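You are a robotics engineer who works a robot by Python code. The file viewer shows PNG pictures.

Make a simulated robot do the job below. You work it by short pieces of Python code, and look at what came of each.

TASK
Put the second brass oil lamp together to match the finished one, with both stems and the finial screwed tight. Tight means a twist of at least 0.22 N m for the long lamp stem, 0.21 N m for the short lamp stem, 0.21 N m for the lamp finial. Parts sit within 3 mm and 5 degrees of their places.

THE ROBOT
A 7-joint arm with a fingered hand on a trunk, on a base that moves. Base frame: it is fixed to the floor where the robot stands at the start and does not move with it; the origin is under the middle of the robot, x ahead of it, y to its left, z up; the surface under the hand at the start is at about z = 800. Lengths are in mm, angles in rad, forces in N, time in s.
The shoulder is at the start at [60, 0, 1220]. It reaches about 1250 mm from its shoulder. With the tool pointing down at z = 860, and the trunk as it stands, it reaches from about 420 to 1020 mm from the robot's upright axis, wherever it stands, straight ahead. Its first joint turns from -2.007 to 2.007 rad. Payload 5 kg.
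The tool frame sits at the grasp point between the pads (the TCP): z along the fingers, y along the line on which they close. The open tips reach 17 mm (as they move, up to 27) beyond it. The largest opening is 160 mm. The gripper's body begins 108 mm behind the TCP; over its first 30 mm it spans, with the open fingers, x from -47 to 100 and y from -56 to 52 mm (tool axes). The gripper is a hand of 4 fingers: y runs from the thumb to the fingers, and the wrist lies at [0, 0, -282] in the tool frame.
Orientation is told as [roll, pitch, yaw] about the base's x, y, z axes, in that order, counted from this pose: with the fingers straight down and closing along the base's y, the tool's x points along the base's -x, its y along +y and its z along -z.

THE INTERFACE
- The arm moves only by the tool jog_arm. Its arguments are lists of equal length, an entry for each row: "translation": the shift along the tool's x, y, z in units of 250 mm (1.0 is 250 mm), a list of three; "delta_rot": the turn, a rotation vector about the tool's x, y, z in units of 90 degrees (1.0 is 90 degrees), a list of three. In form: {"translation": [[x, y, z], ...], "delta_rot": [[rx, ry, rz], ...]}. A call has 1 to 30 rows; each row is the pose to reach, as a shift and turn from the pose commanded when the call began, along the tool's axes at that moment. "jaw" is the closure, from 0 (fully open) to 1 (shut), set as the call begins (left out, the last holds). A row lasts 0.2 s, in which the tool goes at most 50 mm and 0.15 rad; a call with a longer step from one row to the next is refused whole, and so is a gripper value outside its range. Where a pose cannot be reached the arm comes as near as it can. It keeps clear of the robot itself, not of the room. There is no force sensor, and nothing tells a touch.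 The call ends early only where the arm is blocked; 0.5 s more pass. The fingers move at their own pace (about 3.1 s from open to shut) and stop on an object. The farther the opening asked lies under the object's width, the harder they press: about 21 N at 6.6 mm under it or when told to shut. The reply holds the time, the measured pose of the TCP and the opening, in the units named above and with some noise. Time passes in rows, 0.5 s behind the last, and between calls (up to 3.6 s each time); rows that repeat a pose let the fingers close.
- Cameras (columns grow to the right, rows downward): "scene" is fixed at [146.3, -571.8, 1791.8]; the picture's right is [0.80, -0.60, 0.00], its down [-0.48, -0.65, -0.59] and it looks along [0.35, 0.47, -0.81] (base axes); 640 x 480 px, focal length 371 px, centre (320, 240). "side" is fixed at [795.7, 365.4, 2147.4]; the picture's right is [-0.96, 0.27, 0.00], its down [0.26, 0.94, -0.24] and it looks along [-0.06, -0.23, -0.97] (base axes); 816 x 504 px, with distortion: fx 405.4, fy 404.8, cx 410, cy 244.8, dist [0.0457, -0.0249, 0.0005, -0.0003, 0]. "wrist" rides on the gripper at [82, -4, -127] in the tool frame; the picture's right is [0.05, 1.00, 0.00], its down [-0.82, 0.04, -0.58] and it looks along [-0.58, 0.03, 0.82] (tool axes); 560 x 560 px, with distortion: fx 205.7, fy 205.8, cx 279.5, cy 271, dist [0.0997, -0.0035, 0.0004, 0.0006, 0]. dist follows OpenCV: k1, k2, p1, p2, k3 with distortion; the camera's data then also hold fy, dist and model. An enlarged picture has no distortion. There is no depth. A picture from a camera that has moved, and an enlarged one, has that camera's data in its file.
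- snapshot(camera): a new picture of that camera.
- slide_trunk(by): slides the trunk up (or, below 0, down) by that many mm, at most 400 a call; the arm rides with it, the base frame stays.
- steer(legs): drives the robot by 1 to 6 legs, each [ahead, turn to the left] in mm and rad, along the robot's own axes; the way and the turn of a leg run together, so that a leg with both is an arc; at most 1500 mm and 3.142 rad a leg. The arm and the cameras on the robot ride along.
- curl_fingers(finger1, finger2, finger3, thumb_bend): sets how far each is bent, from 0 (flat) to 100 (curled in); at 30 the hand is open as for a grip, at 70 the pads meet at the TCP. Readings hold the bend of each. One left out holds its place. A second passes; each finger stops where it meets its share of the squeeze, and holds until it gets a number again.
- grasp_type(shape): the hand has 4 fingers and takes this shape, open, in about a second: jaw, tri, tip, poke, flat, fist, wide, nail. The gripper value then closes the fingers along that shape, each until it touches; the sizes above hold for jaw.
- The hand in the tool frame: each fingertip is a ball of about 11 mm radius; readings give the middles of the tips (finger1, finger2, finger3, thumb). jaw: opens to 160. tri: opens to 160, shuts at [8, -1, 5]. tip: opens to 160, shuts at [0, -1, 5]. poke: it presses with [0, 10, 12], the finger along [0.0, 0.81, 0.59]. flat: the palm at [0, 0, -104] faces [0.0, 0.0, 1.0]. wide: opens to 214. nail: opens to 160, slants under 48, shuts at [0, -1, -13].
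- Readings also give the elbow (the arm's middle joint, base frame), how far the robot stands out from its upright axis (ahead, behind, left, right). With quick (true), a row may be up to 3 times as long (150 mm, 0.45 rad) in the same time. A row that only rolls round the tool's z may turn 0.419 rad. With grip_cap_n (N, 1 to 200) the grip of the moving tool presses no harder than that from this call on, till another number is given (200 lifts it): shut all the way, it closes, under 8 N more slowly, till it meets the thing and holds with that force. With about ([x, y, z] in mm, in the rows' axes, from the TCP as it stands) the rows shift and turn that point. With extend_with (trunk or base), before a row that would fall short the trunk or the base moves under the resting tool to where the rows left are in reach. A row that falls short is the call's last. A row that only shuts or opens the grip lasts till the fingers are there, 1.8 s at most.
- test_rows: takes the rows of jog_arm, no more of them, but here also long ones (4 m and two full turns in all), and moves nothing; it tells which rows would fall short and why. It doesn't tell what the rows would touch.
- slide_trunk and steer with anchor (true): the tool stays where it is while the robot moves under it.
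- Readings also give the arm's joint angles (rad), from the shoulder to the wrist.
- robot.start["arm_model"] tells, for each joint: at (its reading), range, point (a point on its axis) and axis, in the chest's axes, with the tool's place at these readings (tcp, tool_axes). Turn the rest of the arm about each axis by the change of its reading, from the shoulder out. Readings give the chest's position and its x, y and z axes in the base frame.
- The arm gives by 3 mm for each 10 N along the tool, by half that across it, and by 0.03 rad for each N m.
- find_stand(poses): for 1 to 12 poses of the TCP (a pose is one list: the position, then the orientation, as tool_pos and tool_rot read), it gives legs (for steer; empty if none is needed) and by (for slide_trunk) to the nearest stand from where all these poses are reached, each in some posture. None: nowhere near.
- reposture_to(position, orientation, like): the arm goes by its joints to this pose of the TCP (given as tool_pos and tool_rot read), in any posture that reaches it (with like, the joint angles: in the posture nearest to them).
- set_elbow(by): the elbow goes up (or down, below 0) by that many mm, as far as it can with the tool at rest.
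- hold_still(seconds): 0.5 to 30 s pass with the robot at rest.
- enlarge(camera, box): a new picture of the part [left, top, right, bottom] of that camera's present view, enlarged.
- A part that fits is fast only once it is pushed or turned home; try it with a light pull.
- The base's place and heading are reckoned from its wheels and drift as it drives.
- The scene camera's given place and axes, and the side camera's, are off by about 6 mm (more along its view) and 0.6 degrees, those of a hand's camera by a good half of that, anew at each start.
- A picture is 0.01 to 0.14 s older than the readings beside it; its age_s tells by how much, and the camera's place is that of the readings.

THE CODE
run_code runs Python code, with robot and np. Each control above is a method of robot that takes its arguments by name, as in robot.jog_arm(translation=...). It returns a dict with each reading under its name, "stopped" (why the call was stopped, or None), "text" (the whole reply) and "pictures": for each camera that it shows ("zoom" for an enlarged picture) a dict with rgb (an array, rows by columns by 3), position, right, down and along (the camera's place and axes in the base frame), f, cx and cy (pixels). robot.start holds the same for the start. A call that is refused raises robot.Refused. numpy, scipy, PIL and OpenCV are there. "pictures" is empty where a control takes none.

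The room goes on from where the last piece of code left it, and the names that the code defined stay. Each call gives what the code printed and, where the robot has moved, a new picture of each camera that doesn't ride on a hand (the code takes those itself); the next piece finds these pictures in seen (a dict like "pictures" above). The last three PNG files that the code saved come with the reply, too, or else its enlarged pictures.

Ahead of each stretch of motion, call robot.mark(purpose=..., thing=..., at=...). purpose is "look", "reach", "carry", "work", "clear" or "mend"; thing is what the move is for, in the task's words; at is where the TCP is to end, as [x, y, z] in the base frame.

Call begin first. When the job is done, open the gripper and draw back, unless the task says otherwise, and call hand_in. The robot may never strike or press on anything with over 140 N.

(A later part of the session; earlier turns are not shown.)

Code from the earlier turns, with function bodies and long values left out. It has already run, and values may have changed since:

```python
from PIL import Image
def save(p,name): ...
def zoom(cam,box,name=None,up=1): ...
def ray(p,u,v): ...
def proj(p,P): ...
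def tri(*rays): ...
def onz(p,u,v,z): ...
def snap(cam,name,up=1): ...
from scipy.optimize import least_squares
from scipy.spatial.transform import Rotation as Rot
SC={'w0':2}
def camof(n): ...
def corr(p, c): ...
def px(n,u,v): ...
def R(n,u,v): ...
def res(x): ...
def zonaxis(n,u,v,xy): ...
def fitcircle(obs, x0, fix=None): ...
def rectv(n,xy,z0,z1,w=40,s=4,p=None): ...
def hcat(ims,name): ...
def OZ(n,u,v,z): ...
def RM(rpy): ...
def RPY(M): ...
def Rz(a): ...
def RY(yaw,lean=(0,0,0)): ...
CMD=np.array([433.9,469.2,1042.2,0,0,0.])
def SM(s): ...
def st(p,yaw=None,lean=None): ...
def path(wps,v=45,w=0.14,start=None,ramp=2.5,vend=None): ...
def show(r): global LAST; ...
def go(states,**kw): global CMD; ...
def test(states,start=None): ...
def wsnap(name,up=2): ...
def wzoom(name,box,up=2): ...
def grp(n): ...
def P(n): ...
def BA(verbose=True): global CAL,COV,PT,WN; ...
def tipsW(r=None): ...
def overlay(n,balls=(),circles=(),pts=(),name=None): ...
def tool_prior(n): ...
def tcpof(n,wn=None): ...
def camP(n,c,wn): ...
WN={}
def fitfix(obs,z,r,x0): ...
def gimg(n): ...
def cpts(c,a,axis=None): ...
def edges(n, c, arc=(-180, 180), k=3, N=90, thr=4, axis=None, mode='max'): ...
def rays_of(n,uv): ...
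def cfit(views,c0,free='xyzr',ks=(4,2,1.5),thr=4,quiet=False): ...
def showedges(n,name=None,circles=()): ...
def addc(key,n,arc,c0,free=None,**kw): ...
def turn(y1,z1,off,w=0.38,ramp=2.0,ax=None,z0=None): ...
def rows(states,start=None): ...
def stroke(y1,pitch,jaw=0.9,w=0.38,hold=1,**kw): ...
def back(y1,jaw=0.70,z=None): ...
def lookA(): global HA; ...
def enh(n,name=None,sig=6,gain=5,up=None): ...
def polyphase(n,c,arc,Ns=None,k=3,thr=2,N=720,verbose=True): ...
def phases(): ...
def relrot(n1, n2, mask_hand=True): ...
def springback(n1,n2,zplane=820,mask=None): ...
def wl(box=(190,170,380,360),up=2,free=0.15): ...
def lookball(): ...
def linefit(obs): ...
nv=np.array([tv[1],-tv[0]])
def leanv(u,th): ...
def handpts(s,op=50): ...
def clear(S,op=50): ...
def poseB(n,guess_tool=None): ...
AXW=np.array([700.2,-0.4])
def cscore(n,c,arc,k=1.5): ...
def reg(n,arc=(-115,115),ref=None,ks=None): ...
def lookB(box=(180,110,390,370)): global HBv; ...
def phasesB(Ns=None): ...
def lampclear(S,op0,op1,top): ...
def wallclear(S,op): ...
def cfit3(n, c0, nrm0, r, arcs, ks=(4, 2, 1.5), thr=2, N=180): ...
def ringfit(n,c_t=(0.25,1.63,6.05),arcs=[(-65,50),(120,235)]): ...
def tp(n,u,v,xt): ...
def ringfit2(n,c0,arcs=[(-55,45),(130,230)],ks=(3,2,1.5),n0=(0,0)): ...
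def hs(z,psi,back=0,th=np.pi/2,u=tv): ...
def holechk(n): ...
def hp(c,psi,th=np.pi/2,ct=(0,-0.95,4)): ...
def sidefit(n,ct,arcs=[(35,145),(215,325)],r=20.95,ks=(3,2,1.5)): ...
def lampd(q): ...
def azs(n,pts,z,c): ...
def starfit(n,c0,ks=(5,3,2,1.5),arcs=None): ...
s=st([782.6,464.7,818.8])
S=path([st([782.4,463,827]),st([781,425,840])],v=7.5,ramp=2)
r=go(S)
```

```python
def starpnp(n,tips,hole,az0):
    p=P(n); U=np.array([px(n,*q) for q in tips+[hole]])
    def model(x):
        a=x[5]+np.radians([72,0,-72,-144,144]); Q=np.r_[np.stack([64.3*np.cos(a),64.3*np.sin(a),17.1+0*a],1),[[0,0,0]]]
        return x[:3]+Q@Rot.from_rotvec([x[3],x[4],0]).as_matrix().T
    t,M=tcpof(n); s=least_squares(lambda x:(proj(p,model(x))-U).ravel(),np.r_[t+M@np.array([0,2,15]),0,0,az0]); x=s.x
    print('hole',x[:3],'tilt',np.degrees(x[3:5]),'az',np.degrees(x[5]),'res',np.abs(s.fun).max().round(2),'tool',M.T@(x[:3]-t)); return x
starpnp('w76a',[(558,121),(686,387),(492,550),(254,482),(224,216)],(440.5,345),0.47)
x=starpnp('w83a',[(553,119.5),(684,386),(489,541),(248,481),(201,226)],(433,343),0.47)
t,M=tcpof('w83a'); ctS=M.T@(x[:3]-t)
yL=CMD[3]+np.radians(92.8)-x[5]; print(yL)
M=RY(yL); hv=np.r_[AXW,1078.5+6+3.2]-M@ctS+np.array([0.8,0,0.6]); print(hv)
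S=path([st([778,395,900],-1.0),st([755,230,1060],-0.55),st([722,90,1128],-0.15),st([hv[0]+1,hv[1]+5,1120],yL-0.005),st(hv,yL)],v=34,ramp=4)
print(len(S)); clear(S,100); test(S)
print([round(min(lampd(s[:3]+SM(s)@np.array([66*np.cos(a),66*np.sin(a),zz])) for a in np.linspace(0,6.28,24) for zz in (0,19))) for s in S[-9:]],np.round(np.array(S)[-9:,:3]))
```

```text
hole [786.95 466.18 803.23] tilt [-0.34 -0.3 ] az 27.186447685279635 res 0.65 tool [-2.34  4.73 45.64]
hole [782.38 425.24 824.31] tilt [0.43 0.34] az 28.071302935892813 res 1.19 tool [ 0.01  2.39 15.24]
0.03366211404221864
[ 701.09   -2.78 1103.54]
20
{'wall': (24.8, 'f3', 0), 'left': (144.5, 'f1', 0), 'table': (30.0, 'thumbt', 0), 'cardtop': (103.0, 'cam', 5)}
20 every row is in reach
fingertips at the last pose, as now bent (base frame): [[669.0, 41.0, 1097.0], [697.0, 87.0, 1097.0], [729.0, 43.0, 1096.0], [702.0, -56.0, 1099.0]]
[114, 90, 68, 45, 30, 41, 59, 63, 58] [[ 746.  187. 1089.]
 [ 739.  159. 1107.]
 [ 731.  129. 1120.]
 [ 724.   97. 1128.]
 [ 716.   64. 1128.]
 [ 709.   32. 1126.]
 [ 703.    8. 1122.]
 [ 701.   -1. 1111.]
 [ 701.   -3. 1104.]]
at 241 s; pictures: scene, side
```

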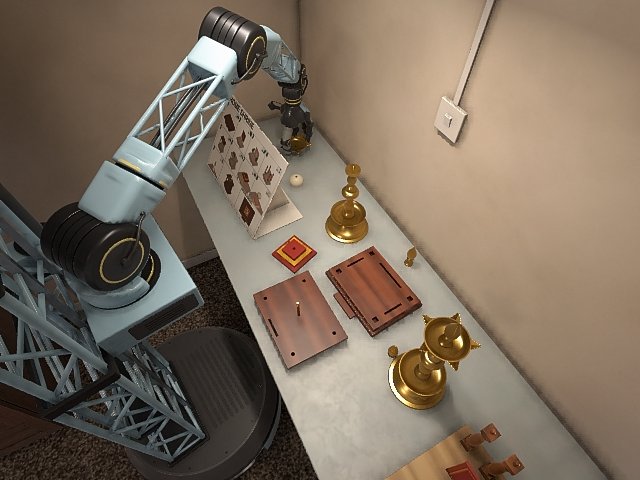

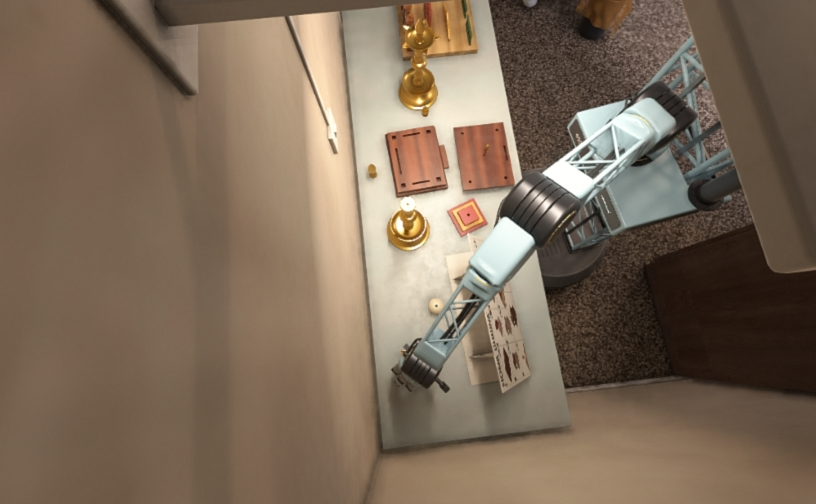

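```python
robot.mark(purpose='carry',thing='star-shaped oil bowl',at=hv.tolist())
r=go(S)
n=wl((130,110,430,410),1.5,free=0.05)
nb=wl((250,245,320,315),1.2,free=0.05)
zoom('scene',[320,135,390,187],'c_s3',1.5)
```

```text
t 244.9 pos [698.2, -3.4, 1102.1] rot [-0.003, 0.006, 0.036] err [-2.89 -0.62 -1.44] [-3.2  5.9  2.3] w 87.5 stop None
  tips [[30.7, 44.8, 6.1], [-0.3, 89.9, 5.3], [-29.2, 45.1, 6.7], [0.4, -53.1, 3.6]] bend [53.0, 30.0, 53.0, 50.0]
  q [0.468, 0.529, 0.607, 1.812, -0.372, 0.922, -1.302] elbow [324.8, -104.4, 1635.0] chest [-0.2, 0.1, 1218.2]
w84a 1.96 times; it has an f, cx and cy of its own (560, 560, 3) 402.3 279.3 298.9
w85a 8.03 times; it has an f, cx and cy of its own (560, 560, 3) 1651.9 236.1 208.4
c_s3 9.14 times; it has an f, cx and cy of its own (480, 640, 3) 3392.1 0.0 962.3
at 245 s; pictures: scene, side, w84a.png, w85a.png, c_s3.png
```

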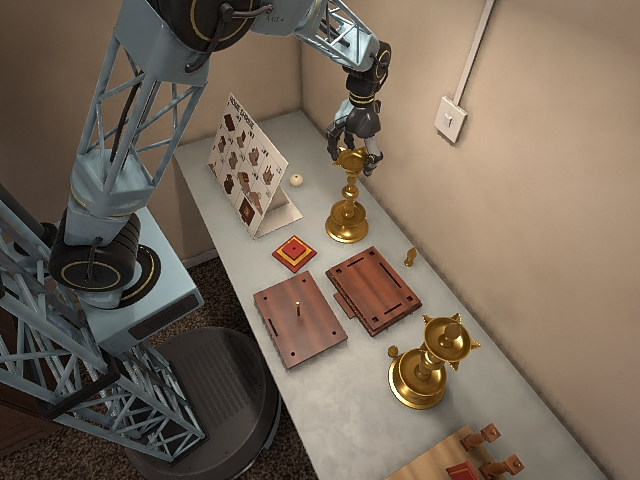

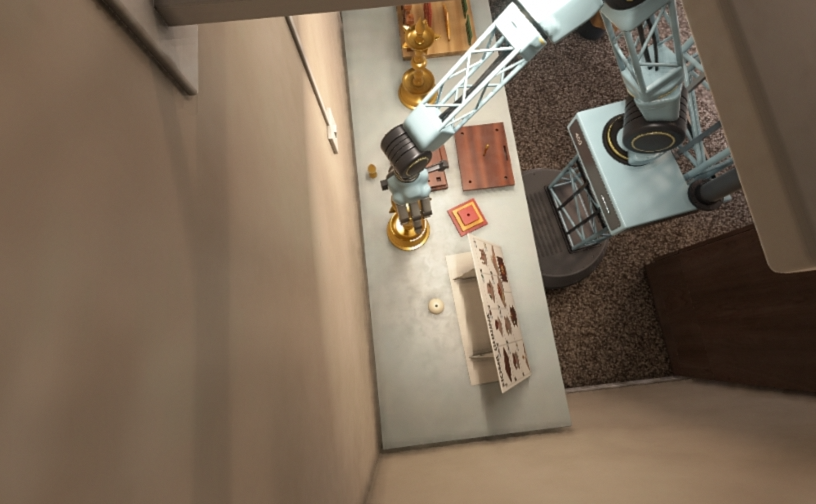

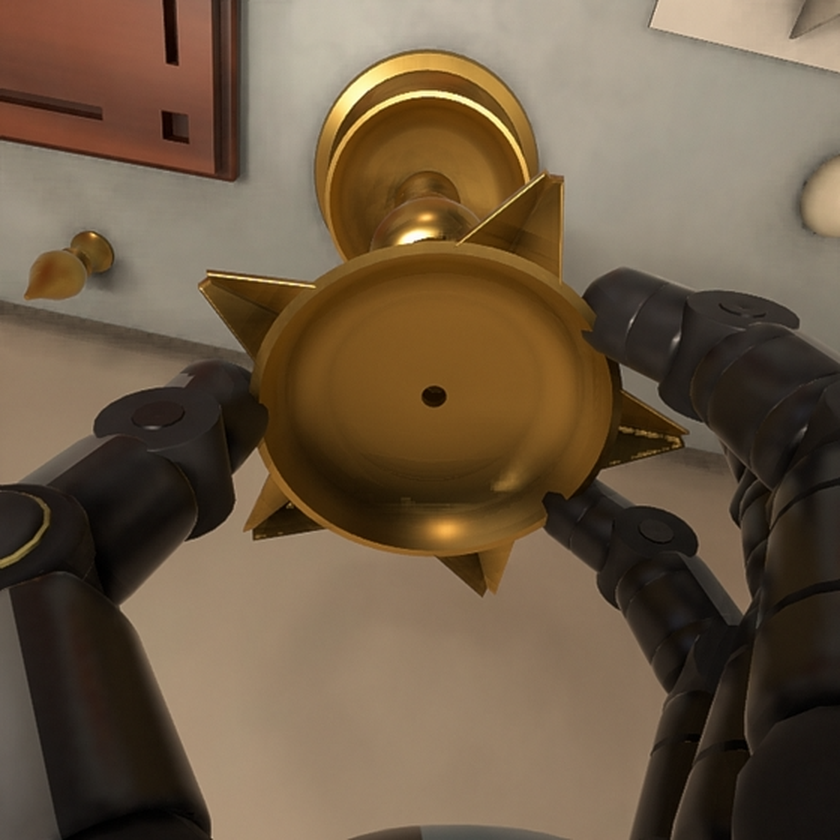

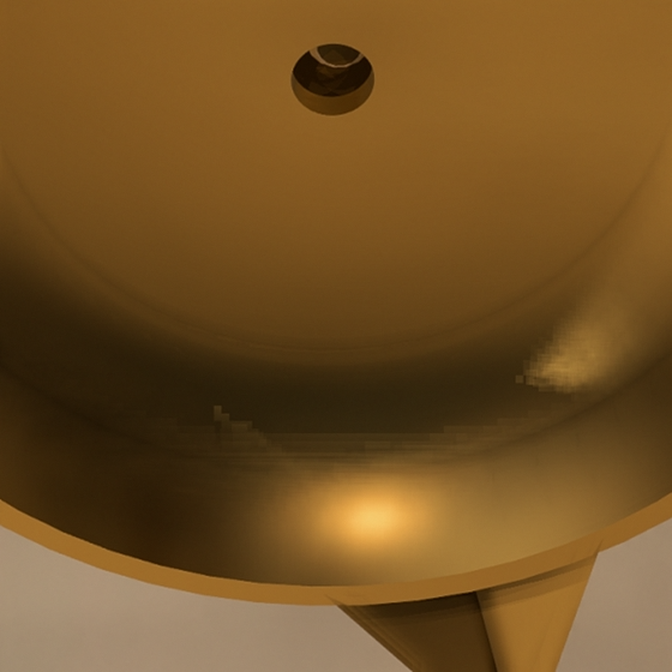

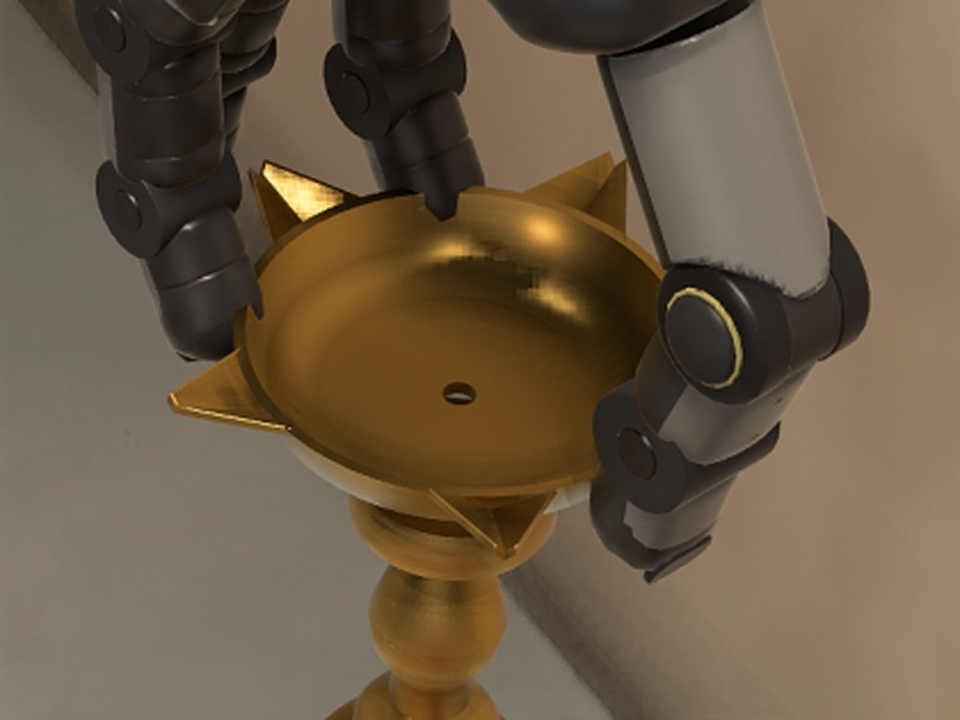

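```python
n='w84a'; reg(n,arc=(-75,75)); showedges(n)
x=starpnp(n,[(554,174),(686,440),(489.5,594),(251,534),(203,280)],(433.5,396),np.radians(92.8))
print(tri(R(n,433.5,396),R('c_s3',459,393.5)))
for z in (1086.5,1087.5,1088.5): print(z,OZ(n,433.5,396,z),OZ('c_s3',459,393.5,z+0.7))
wzoom('w84b',[272,240,300,268],1.2)
WN[grp('w84b')]=WN[grp('w84a')]
overlay('w84b',circles=[np.r_[AXW,1078.4,2.0],np.r_[AXW,1077.3,3.0],np.r_[x[:3],3.45]])
```

```text
reg [-0.15  0.13  0.89] score 0.21
hole [ 698.63   -0.92 1087.75] tilt [0.1  0.95] az 93.08078424871488 res 1.04 tool [-0.35  2.82 15.26]
(array([ 698.7 ,   -1.22, 1087.63]), [0.07175259882611999, 0.0717525988261526])
1086.5 [ 699.28   -1.12 1086.5 ] [ 699.13   -0.86 1087.2 ]
1087.5 [ 698.7    -1.19 1087.5 ] [ 698.35   -1.67 1088.2 ]
1088.5 [ 698.12   -1.27 1088.5 ] [ 697.57   -2.47 1089.2 ]
w84b 17.65 times; it has an f, cx and cy of its own (560, 560, 3) 3630.5 165.4 579.6
at 245 s; pictures: w84a.png, w84b.png
```

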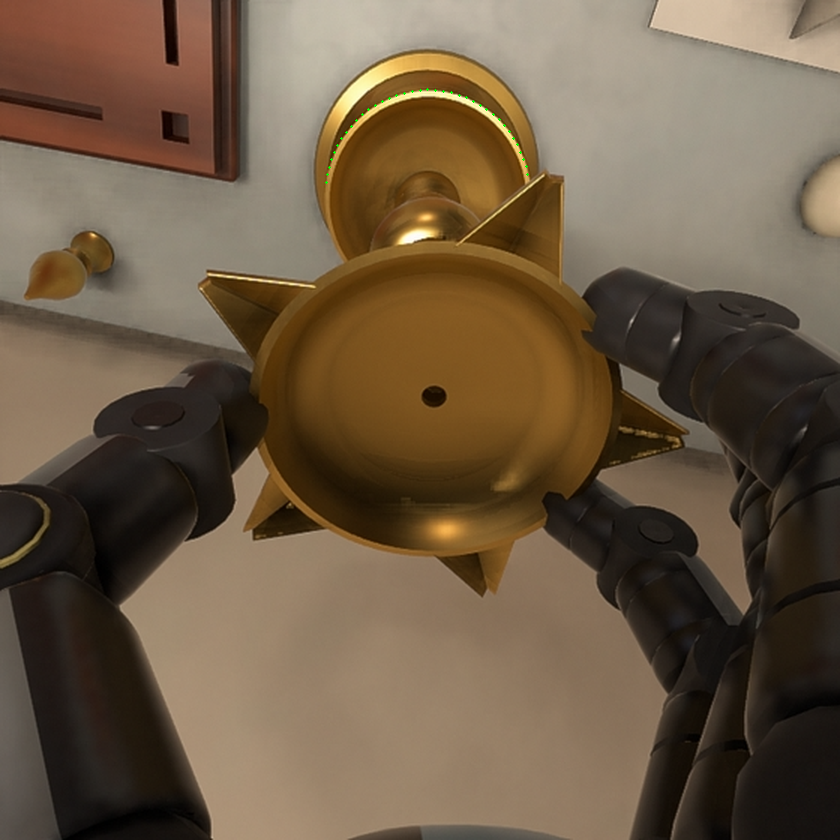

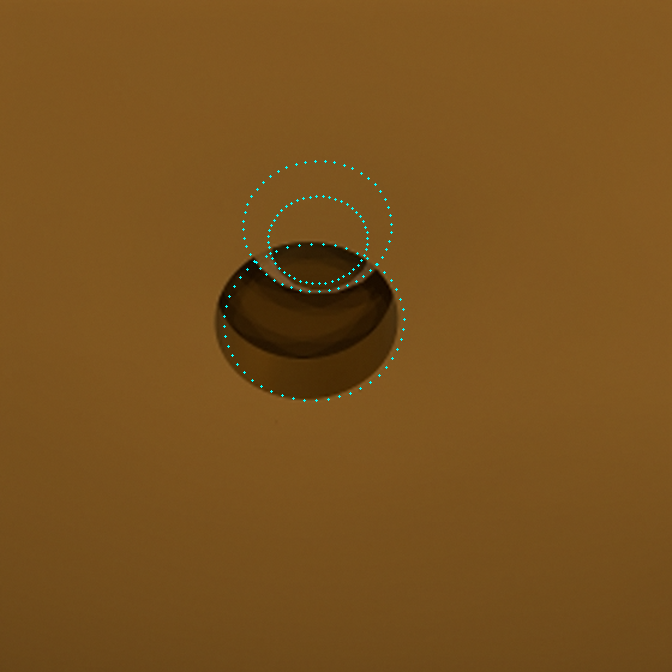

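```python
s=st(CMD[:3]+np.array([1.1,0.7,-3.8]))
robot.mark(purpose='carry',thing='star-shaped oil bowl',at=[s[0],s[1],1086])
r=go([st(CMD[:3]+np.array([1.1,0.7,-1.5])),s])
def holelook():
    n=wl((130,110,430,410),1.5,free=0.05); reg(n,arc=(-75,75)); t,M=tcpof(n)
    h=t+M@np.array([-0.35,2.55,15.35]); print('hole',h,'off',h[:2]-AXW)
    nb=n[:-1]+'b'; wzoom(nb,[272,240,300,268],1.2); overlay(nb,circles=[np.r_[AXW,1078.4,2.0],np.r_[h,3.45]]); return h
h=holelook()
```

```text
t 245.7 pos [701.4, -3.1, 1098.6] rot [-0.002, 0.006, 0.036] err [-0.79 -1.02 -1.14] [-2.2  5.9  2.3] w 87.5 stop None
  tips [[30.7, 44.8, 6.1], [-0.3, 89.9, 5.3], [-29.2, 45.1, 6.7], [0.4, -53.1, 3.6]] bend [53.0, 30.0, 53.0, 50.0]
  q [0.463, 0.536, 0.604, 1.808, -0.375, 0.92, -1.297] elbow [329.0, -105.8, 1629.7] chest [-0.1, 0.0, 1218.2]
w86a 1.96 times; it has an f, cx and cy of its own (560, 560, 3) 402.3 279.3 298.9
reg [0.21 0.34 0.35] score 0.11
hole [ 701.1    -0.51 1083.68] off [ 0.9  -0.11]
w86b 17.65 times; it has an f, cx and cy of its own (560, 560, 3) 3630.5 165.4 579.6
at 246 s; pictures: scene, side, w86a.png, w86b.png
```

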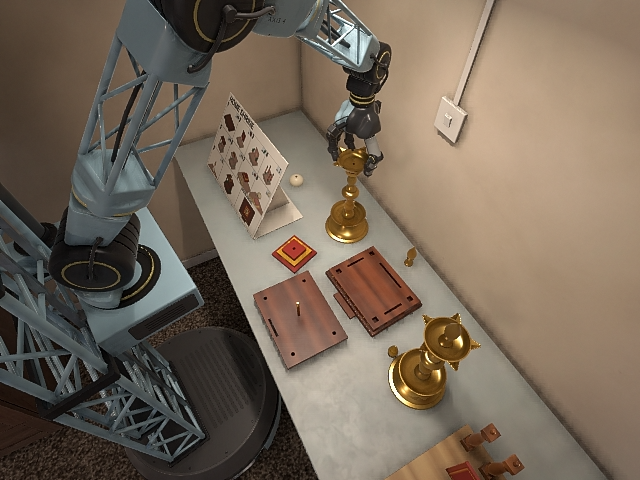

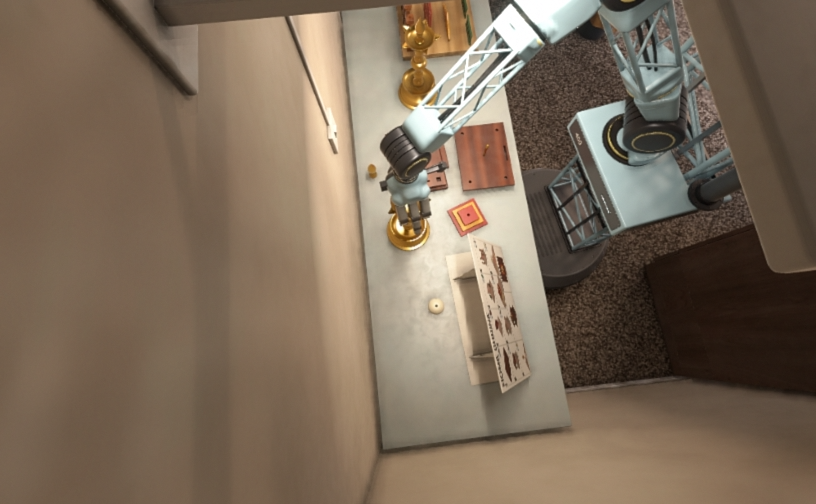

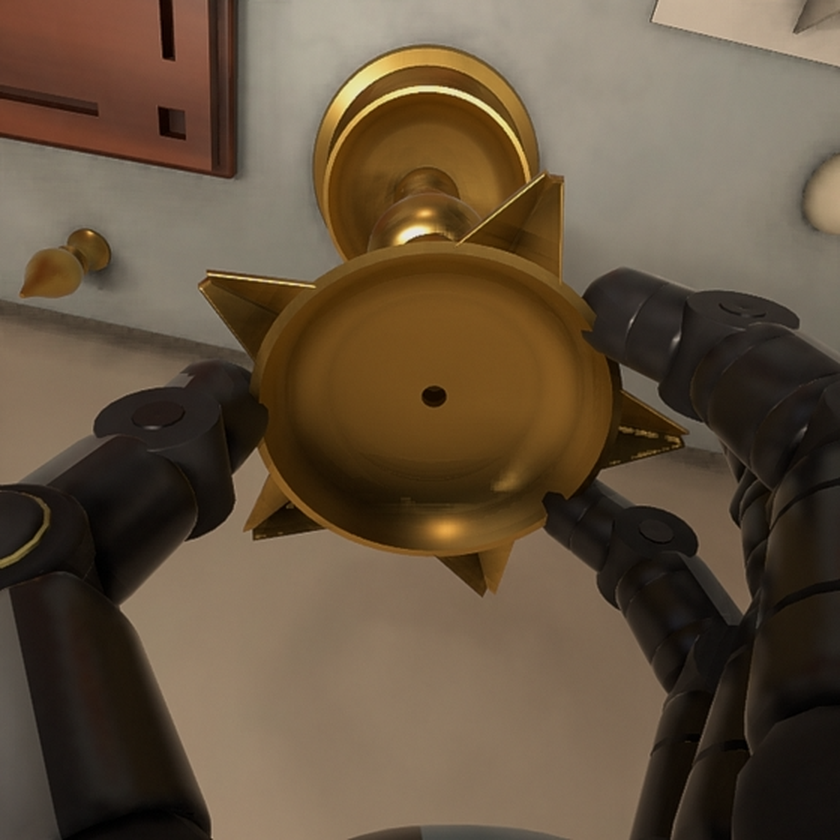

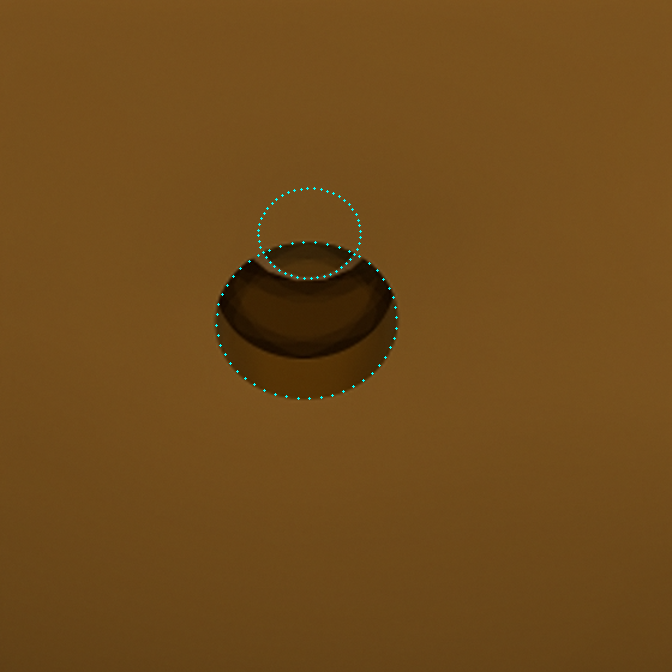

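```python
p0=CMD[:3]+np.array([-0.4,0.1,0])
r=go([st(p0+[0,0,-1.5]),st(p0+[0,0,-4.2]),st(p0+[0,0,-6.8])])
h=holelook()
```

```text
t 246.6 pos [701.0, -2.9, 1093.5] rot [-0.002, 0.006, 0.036] err [-0.79 -0.92  0.56] [-2.2  5.9  2.3] w 87.5 stop None
  tips [[30.7, 44.8, 6.1], [-0.3, 89.9, 5.3], [-29.2, 45.1, 6.7], [0.4, -53.1, 3.6]] bend [53.0, 30.0, 53.0, 50.0]
  q [0.459, 0.543, 0.599, 1.813, -0.38, 0.908, -1.292] elbow [330.7, -105.2, 1628.6] chest [-1.2, -0.3, 1220.0]
w87a 1.96 times; it has an f, cx and cy of its own (560, 560, 3) 402.3 279.3 298.9
reg [ 0.61  0.21 -0.46] score 0.09
hole [ 700.88   -0.33 1077.36] off [0.68 0.07]
w87b 17.65 times; it has an f, cx and cy of its own (560, 560, 3) 3630.5 165.4 579.6
at 247 s; pictures: scene, side, w87a.png, w87b.png
```

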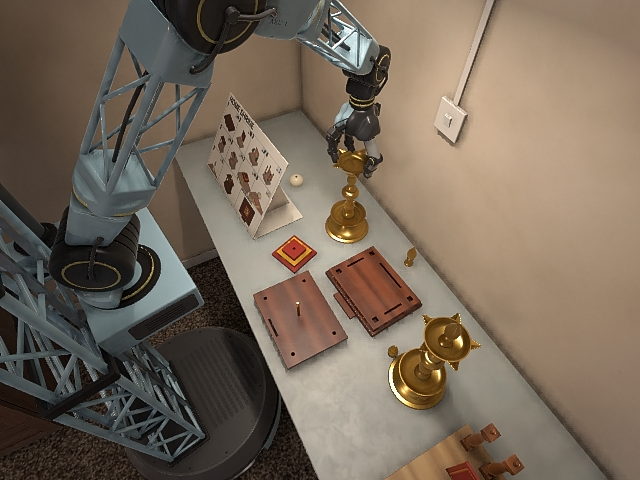

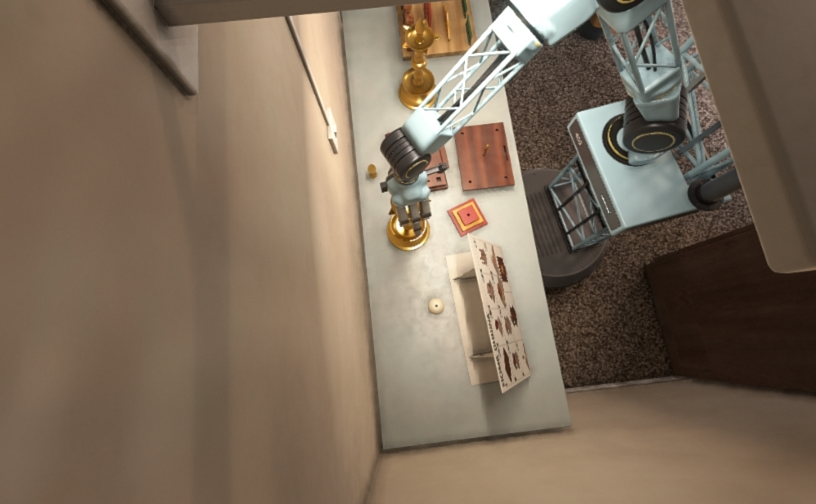

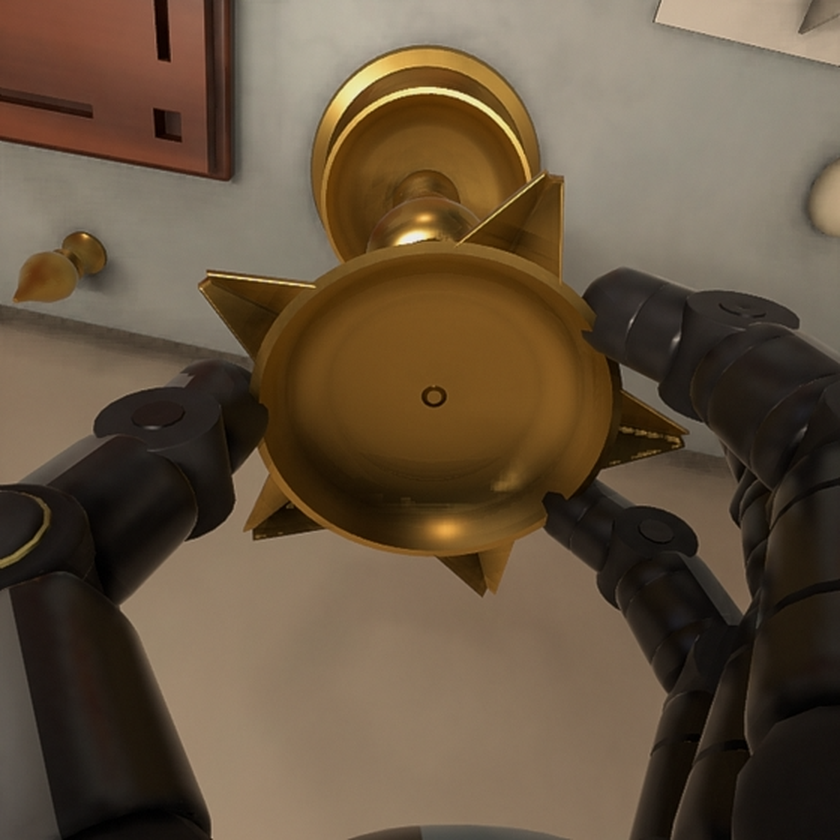

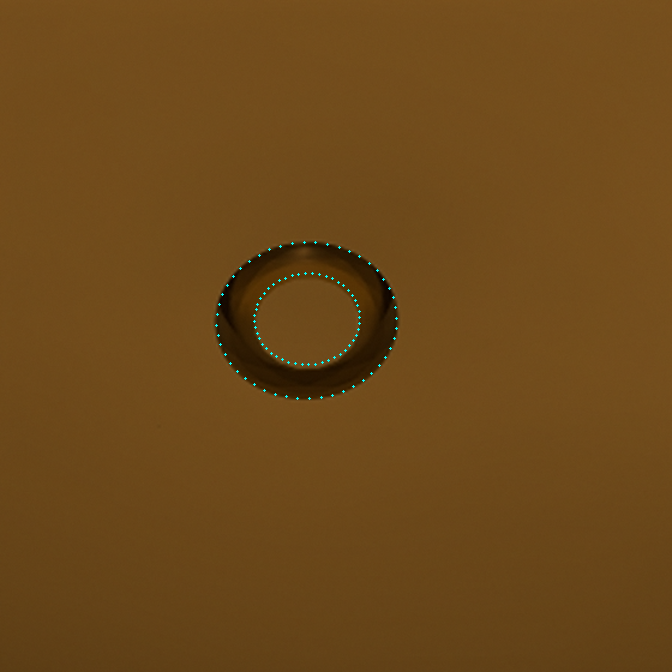

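```python
p0=CMD[:3]+np.array([-0.3,0,0])
r=go([st(p0+[0,0,-2.5]),st(p0+[0,0,-5.5]),st(p0+[0,0,-7.6])])
h=holelook()
print(tri(R('w70a',206.5,405),R('w84a',24,298)),tri(R('w72a',212,480),R('w87a',14,301)))
a=rectv('w70b',[525.6,-502.3],1080,1125,w=22,s=12)
zoom('scene',[396,240,426,272],'c_f1',1.5); zoom('side',[358,158,386,184],'s_f1',1.2); SC['s_f1']=1.2
b=rectv('c_f1',[765.9,-231.1],795,900,w=22,s=8); c=rectv('w70a',[765.9,-231.1],795,900,w=22,s=8)
im=Image.new('RGB',(a.width+b.width+c.width,b.height)); im.paste(a,(0,0)); im.paste(b,(a.width,0)); im.paste(c,(a.width+b.width,0)); im.save('cmp.png')
```

```text
t 247.5 pos [701.9, -3.8, 1085.4] rot [-0.002, 0.006, 0.036] err [ 0.41 -1.82  0.06] [-2.2  5.9  2.3] w 87.5 stop None
  tips [[30.7, 44.8, 6.1], [-0.3, 89.9, 5.3], [-29.2, 45.1, 6.7], [0.4, -53.1, 3.6]] bend [53.0, 30.0, 53.0, 50.0]
  q [0.456, 0.552, 0.595, 1.817, -0.386, 0.897, -1.288] elbow [332.6, -106.9, 1625.5] chest [-1.3, -0.1, 1220.0]
w88a 1.96 times; it has an f, cx and cy of its own (560, 560, 3) 402.3 279.3 298.9
reg [-0.87  0.21  0.5 ] score 0.1
hole [ 700.66   -0.52 1070.91] off [ 0.46 -0.12]
w88b 17.65 times; it has an f, cx and cy of its own (560, 560, 3) 3630.5 165.4 579.6
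(array([ 766.86, -233.46,  889.66]), [0.5561750796623411, 0.5561750796624347]) (array([ 766.06, -231.28,  890.87]), [0.6450550545557664, 0.6450550545556283])
c_f1 15.00 times; it has an f, cx and cy of its own (480, 640, 3) 5565.2 -1045.0 0.0
s_f1 15.66 times; it has an f, cx and cy of its own (504, 816, 3) 6348.5 1002.0 1407.5
at 248 s; pictures: scene, side, c_f1.png, s_f1.png, cmp.png
```

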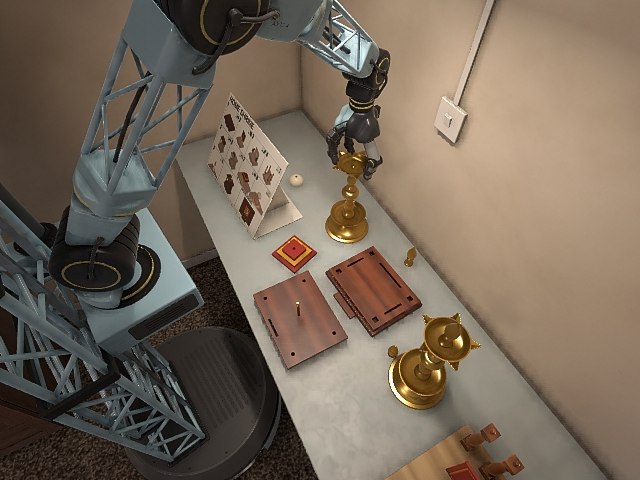

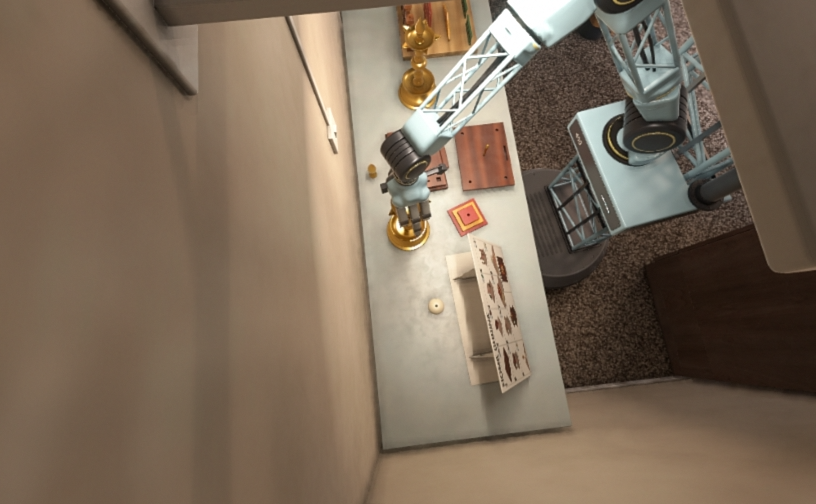

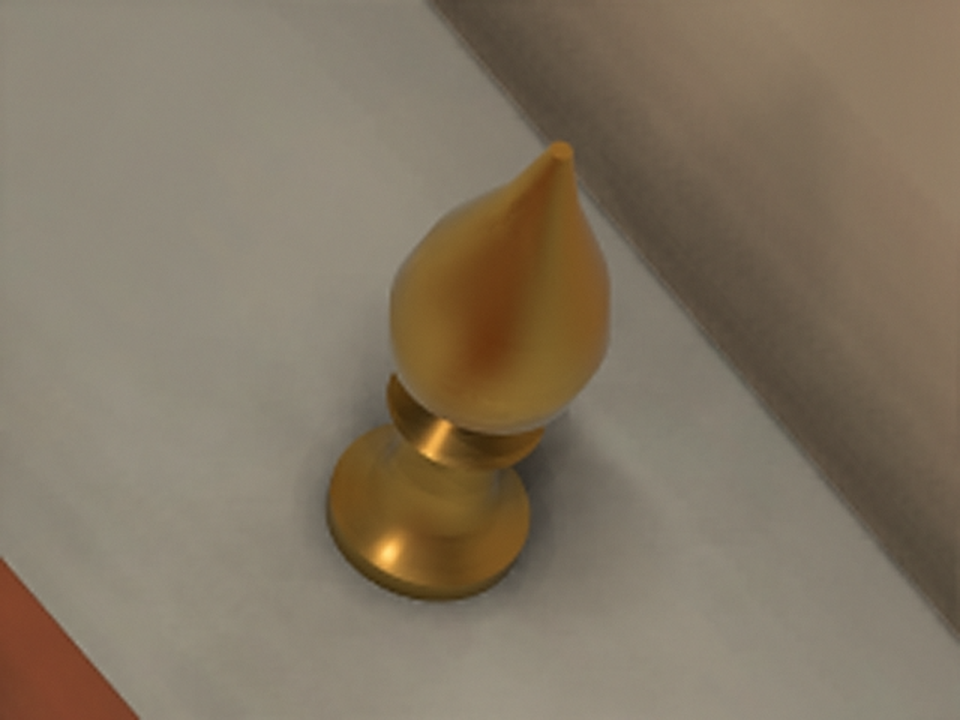

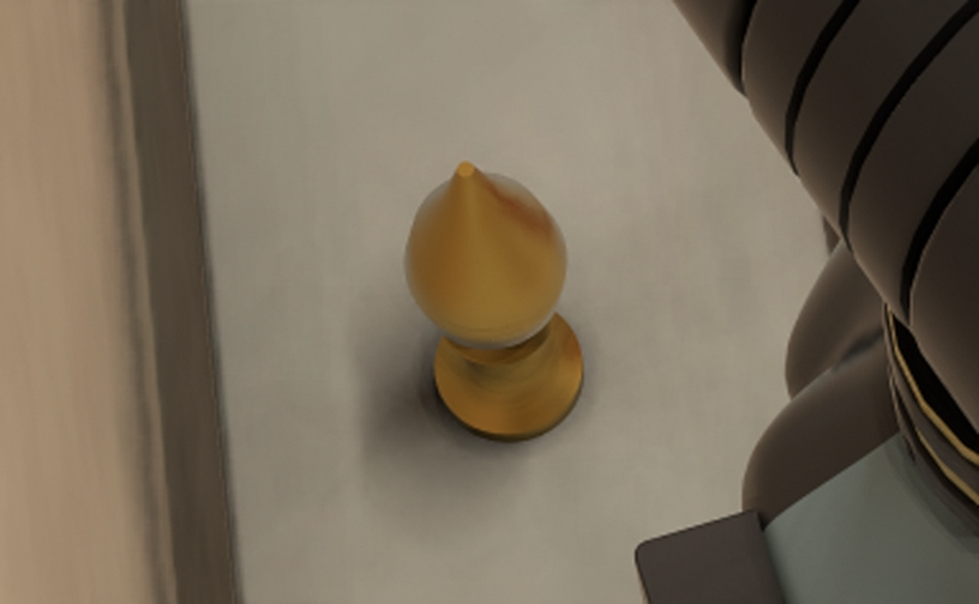

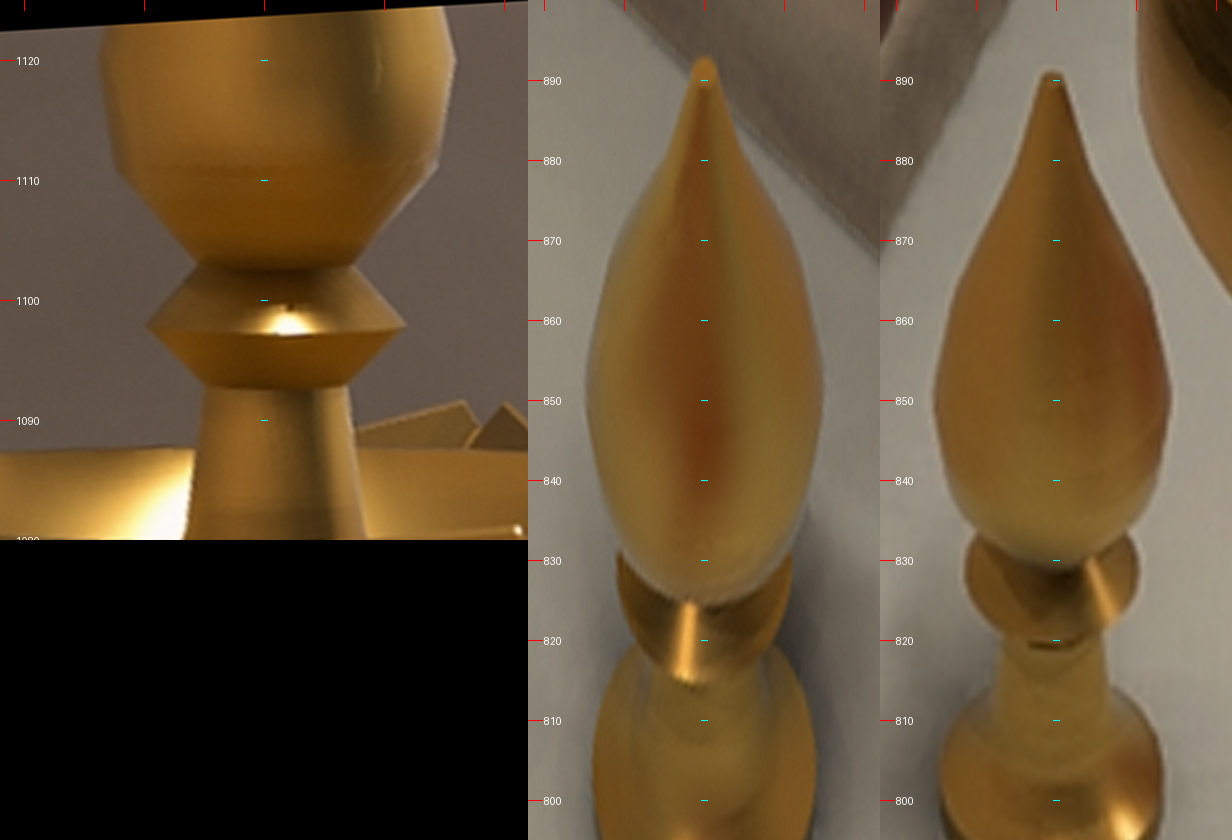

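```python
FT=tri(R('c_f1',561,153),R('s_f1',465.5,169.5))[0]; print('finial tip',FT)
yF=-0.155; M=RY(yF); tg=np.r_[FT[:2],0]-M@np.array([0.0,-0.9,0]); tg[2]=855.6; tg[0]+=0.6
nv3=np.r_[nv,0]
W=[st([702,-8,1116],0.03),st([718,-110,1128],-0.06),st([733,-215,1095],-0.14),st(tg-nv3*28+[0,0,75],yF),st(tg-nv3*8+[0,0,10],yF),st(tg,yF)]
S=path(W,v=40,ramp=3); print(len(S)); clear(S,100); wallclear(S,100)
def lampd(q):
    r=np.linalg.norm(q[:2]-AXW); return min(np.hypot(max(r-rr,0),max(q[2]-z1,z0-q[2],0)) for rr,z0,z1 in [(65,1076,1087.5),(47,1066,1085),(22,800,1066),(28,950,1000),(58,800,876),(70,800,820)])
SW=np.array([[x,y,z] for x,y in [(826,-198),(832,-160),(838,-120)] for z in np.linspace(1220,1297,8)])
for s in S:
    M=SM(s); pts=[([x,124,-15],13) for x in (30,-30)]+[([x,100,-50],16) for x in (30,-30)]+[([0,y,6],14) for y in (88,50,-50,-90)]
    print(np.round(s[:3]),'lamp',round(min(lampd(s[:3]+M@np.array(p,float))-r for p,r in pts)),'switch',round(min(np.linalg.norm(SW-(s[:3]+M@np.array(p,float)),axis=1).min()-r for p,r in [([0,0,-282],65),([0,0,-220],50),([-45,0,-125],25),([0,0,-150],55)])))
test(S)
```

```text
finial tip [ 766.13 -231.35  890.45]
15
{'wall': (-1.0, 'box', 14), 'left': (546.8, 'f3', 0), 'table': (38.6, 'thumbt', 14), 'cardtop': (101.5, 'f1c', 0)}
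wall (np.float64(8.5), 'box', 14)
[ 702.   -3. 1096.] lamp -12 switch 125
[ 702.  -10. 1117.] lamp 10 switch 119
[ 708.  -46. 1125.] lamp 17 switch 88
[ 714.  -84. 1127.] lamp 20 switch 61
[ 720. -123. 1127.] lamp 20 switch 48
[ 725. -162. 1121.] lamp 18 switch 38
[ 730. -199. 1108.] lamp 24 switch 27
[ 734. -218. 1078.] lamp 16 switch 32
[ 736. -222. 1038.] lamp 26 switch 31
[ 736. -223.  999.] lamp 47 switch 28
[ 738. -225.  960.] lamp 60 switch 27
[ 740. -227.  920.] lamp 62 switch 27
[ 750. -228.  885.] lamp 43 switch 32
[ 760. -229.  864.] lamp 42 switch 39
[ 767. -230.  856.] lamp 46 switch 41
15 every row is in reach
fingertips at the last pose, as now bent (base frame): [[743.0, -182.0, 849.0], [780.0, -142.0, 849.0], [803.0, -191.0, 848.0], [758.0, -283.0, 851.0]]
at 248 s; pictures: scene, side
```

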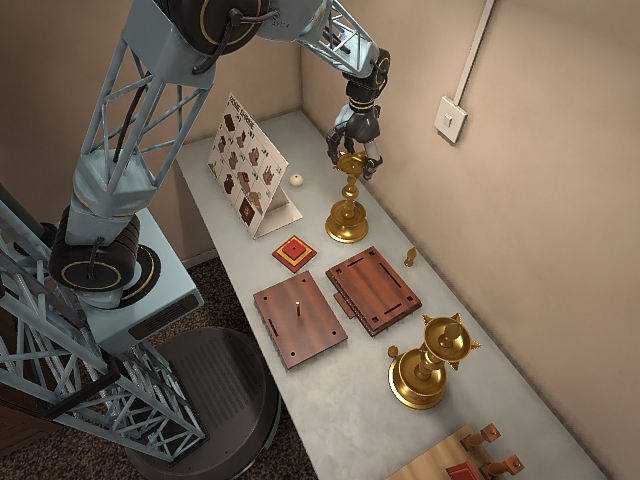

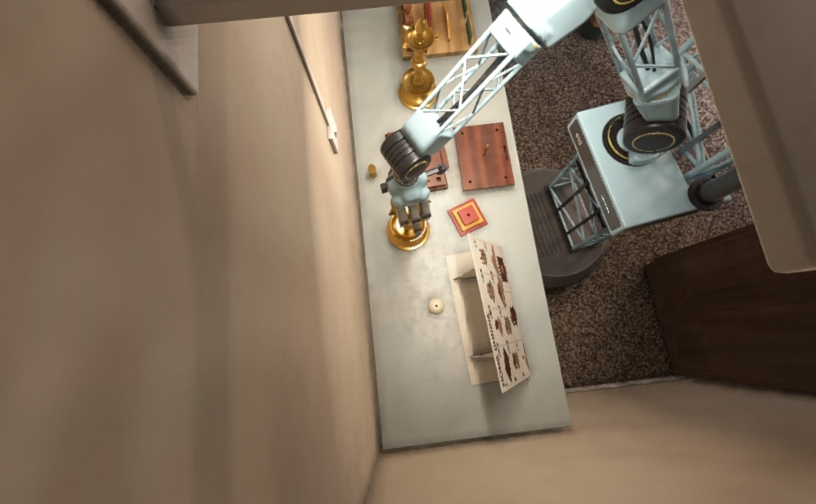

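```python
t=np.array([811.28,231.67,905.24]); M=RY(-0.155)
for z in (-108,-125,-145): print(z,[np.round(M.T@(OZ('s_r2',u,v,905.24-z)-t),1) for u,v in [(57,95),(60,140)]])
print('wrist housing',[np.round(M.T@(OZ('s_r2',u,v,905.24+282)-t),1) for u,v in [(48,15),(90,80),(160,175),(225,240)]])
print('wall foot',[round(float(nv@OZ('s_f1',u,v,800.2)[:2]),1) for u,v in [(186,5),(210,300),(240,600)]],[round(float(nv@OZ('c_f1',u,v,800.2)[:2]),1) for u,v in [(428,2),(700,335),(958,650)]])
```

```text
-108 [array([ -69.2,  -12.3, -108. ]), array([ -69.5,    1.6, -108. ])]
-125 [array([ -67.6,  -10.1, -125. ]), array([ -67.9,    3.6, -125. ])]
-145 [array([ -65.7,   -7.6, -145. ]), array([ -66. ,    5.9, -145. ])]
wrist housing [array([ -53.3,  -11.4, -282. ]), array([ -43.9,    6.9, -282. ]), array([ -28.1,   33.7, -282. ]), array([ -12.9,   52.2, -282. ])]
wall foot [847.1, 847.8, 847.5] [846.9, 846.3, 845.8]
at 248 s; pictures: none, as the robot has not moved
```

```python
lnF=leanv(-nv,0.018); M=RY(yF,(lnF[0],lnF[1],0)); tg=np.r_[FT[:2],849.7]-M@np.array([0.0,-0.9,5.0])+np.array([0.4,0,0.5]); print(tg)
robot.mark(purpose='clear',thing='star-shaped oil bowl',at=[702,-6,1122])
r=robot.grasp_type(shape='tip'); show(r)
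r=go(path([st([701.5,-4,1120],0.03)],v=25,ramp=1.2))
W=[st([708,-50,1134],0.0),st([720,-140,1132],-0.08),st([731,-228,1090],-0.145,lnF),st(tg-nv3*30+[0,0,75],yF,lnF),st(tg-nv3*9+[0,0,10],yF,lnF),st(tg-nv3*1.0,yF,lnF)]
S=path(W,v=40,ramp=3); print(len(S))
print([round(min(lampd(s[:3]+SM(s)@np.array(p,float))-r for p,r in [([x,124,-15],13) for x in (30,-30)]+[([x,100,-50],16) for x in (30,-30)]+[([0,y,6],14) for y in (88,50,-50,-90)])) for s in S])
robot.mark(purpose='reach',thing='lamp finial',at=tg.tolist())
r=go(S,jaw=0.69)
n=wl((200,190,360,400),1.5)
zoom('scene',[385,205,455,275],'c_f2',1.5)
```

```text
[ 766.58 -230.44  855.2 ]
t 248.4 pos [700.9, -1.7, 1084.7] rot [-0.002, 0.006, 0.036] err [-0.59  0.28 -0.64] [-2.2  5.9  2.3] w 159.5 stop None
  tips [[30.0, 118.7, -10.1], [-0.3, 89.9, 5.3], [-29.4, 118.9, -9.9], [0.1, -89.8, 5.2]] bend [7.0, 30.0, 8.0, 31.0]
  q [0.456, 0.55, 0.595, 1.819, -0.386, 0.895, -1.286] elbow [332.0, -106.0, 1628.6] chest [-1.4, -0.2, 1220.0]
t 249.5 pos [700.3, -5.0, 1118.8] rot [-0.002, 0.003, 0.034] err [-1.2 -1.  -1.2] [-2.1  2.9  4. ] w 159.5 stop None
  tips [[29.6, 123.7, -15.3], [-0.3, 89.9, 5.3], [-30.0, 124.0, -15.1], [-0.1, -93.0, 4.3]] bend [2.0, 30.0, 2.0, 30.0]
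  q [0.475, 0.511, 0.613, 1.796, -0.354, 0.949, -1.314] elbow [315.3, -102.8, 1636.3] chest [-1.5, -0.1, 1220.0]
15
[17, 24, 26, 26, 24, 33, 29, 24, 34, 51, 60, 59, 41, 42, 45]
t 253.1 pos [764.3, -230.9, 855.5] rot [-0.002, -0.016, -0.15] err [-1.29 -0.61  0.3 ] [-1.7  2.3  5. ] w 50.3 stop None
  tips [[29.7, 125.1, -14.9], [-0.3, 35.4, 5.9], [-29.5, 125.0, -14.4], [-0.3, -37.5, 4.2]] bend [2.0, 58.0, 1.0, 57.0]
  q [0.578, 0.979, 0.389, 1.567, -0.517, 0.682, -1.361] elbow [432.5, -226.1, 1467.6] chest [-1.4, -0.2, 1220.5]
w89a 2.74 times; it has an f, cx and cy of its own (560, 560, 3) 564.2 278.7 218.9
c_f2 6.86 times; it has an f, cx and cy of its own (480, 640, 3) 2544.1 -365.7 240.0
at 253 s; pictures: scene, side, w89a.png, c_f2.png
```

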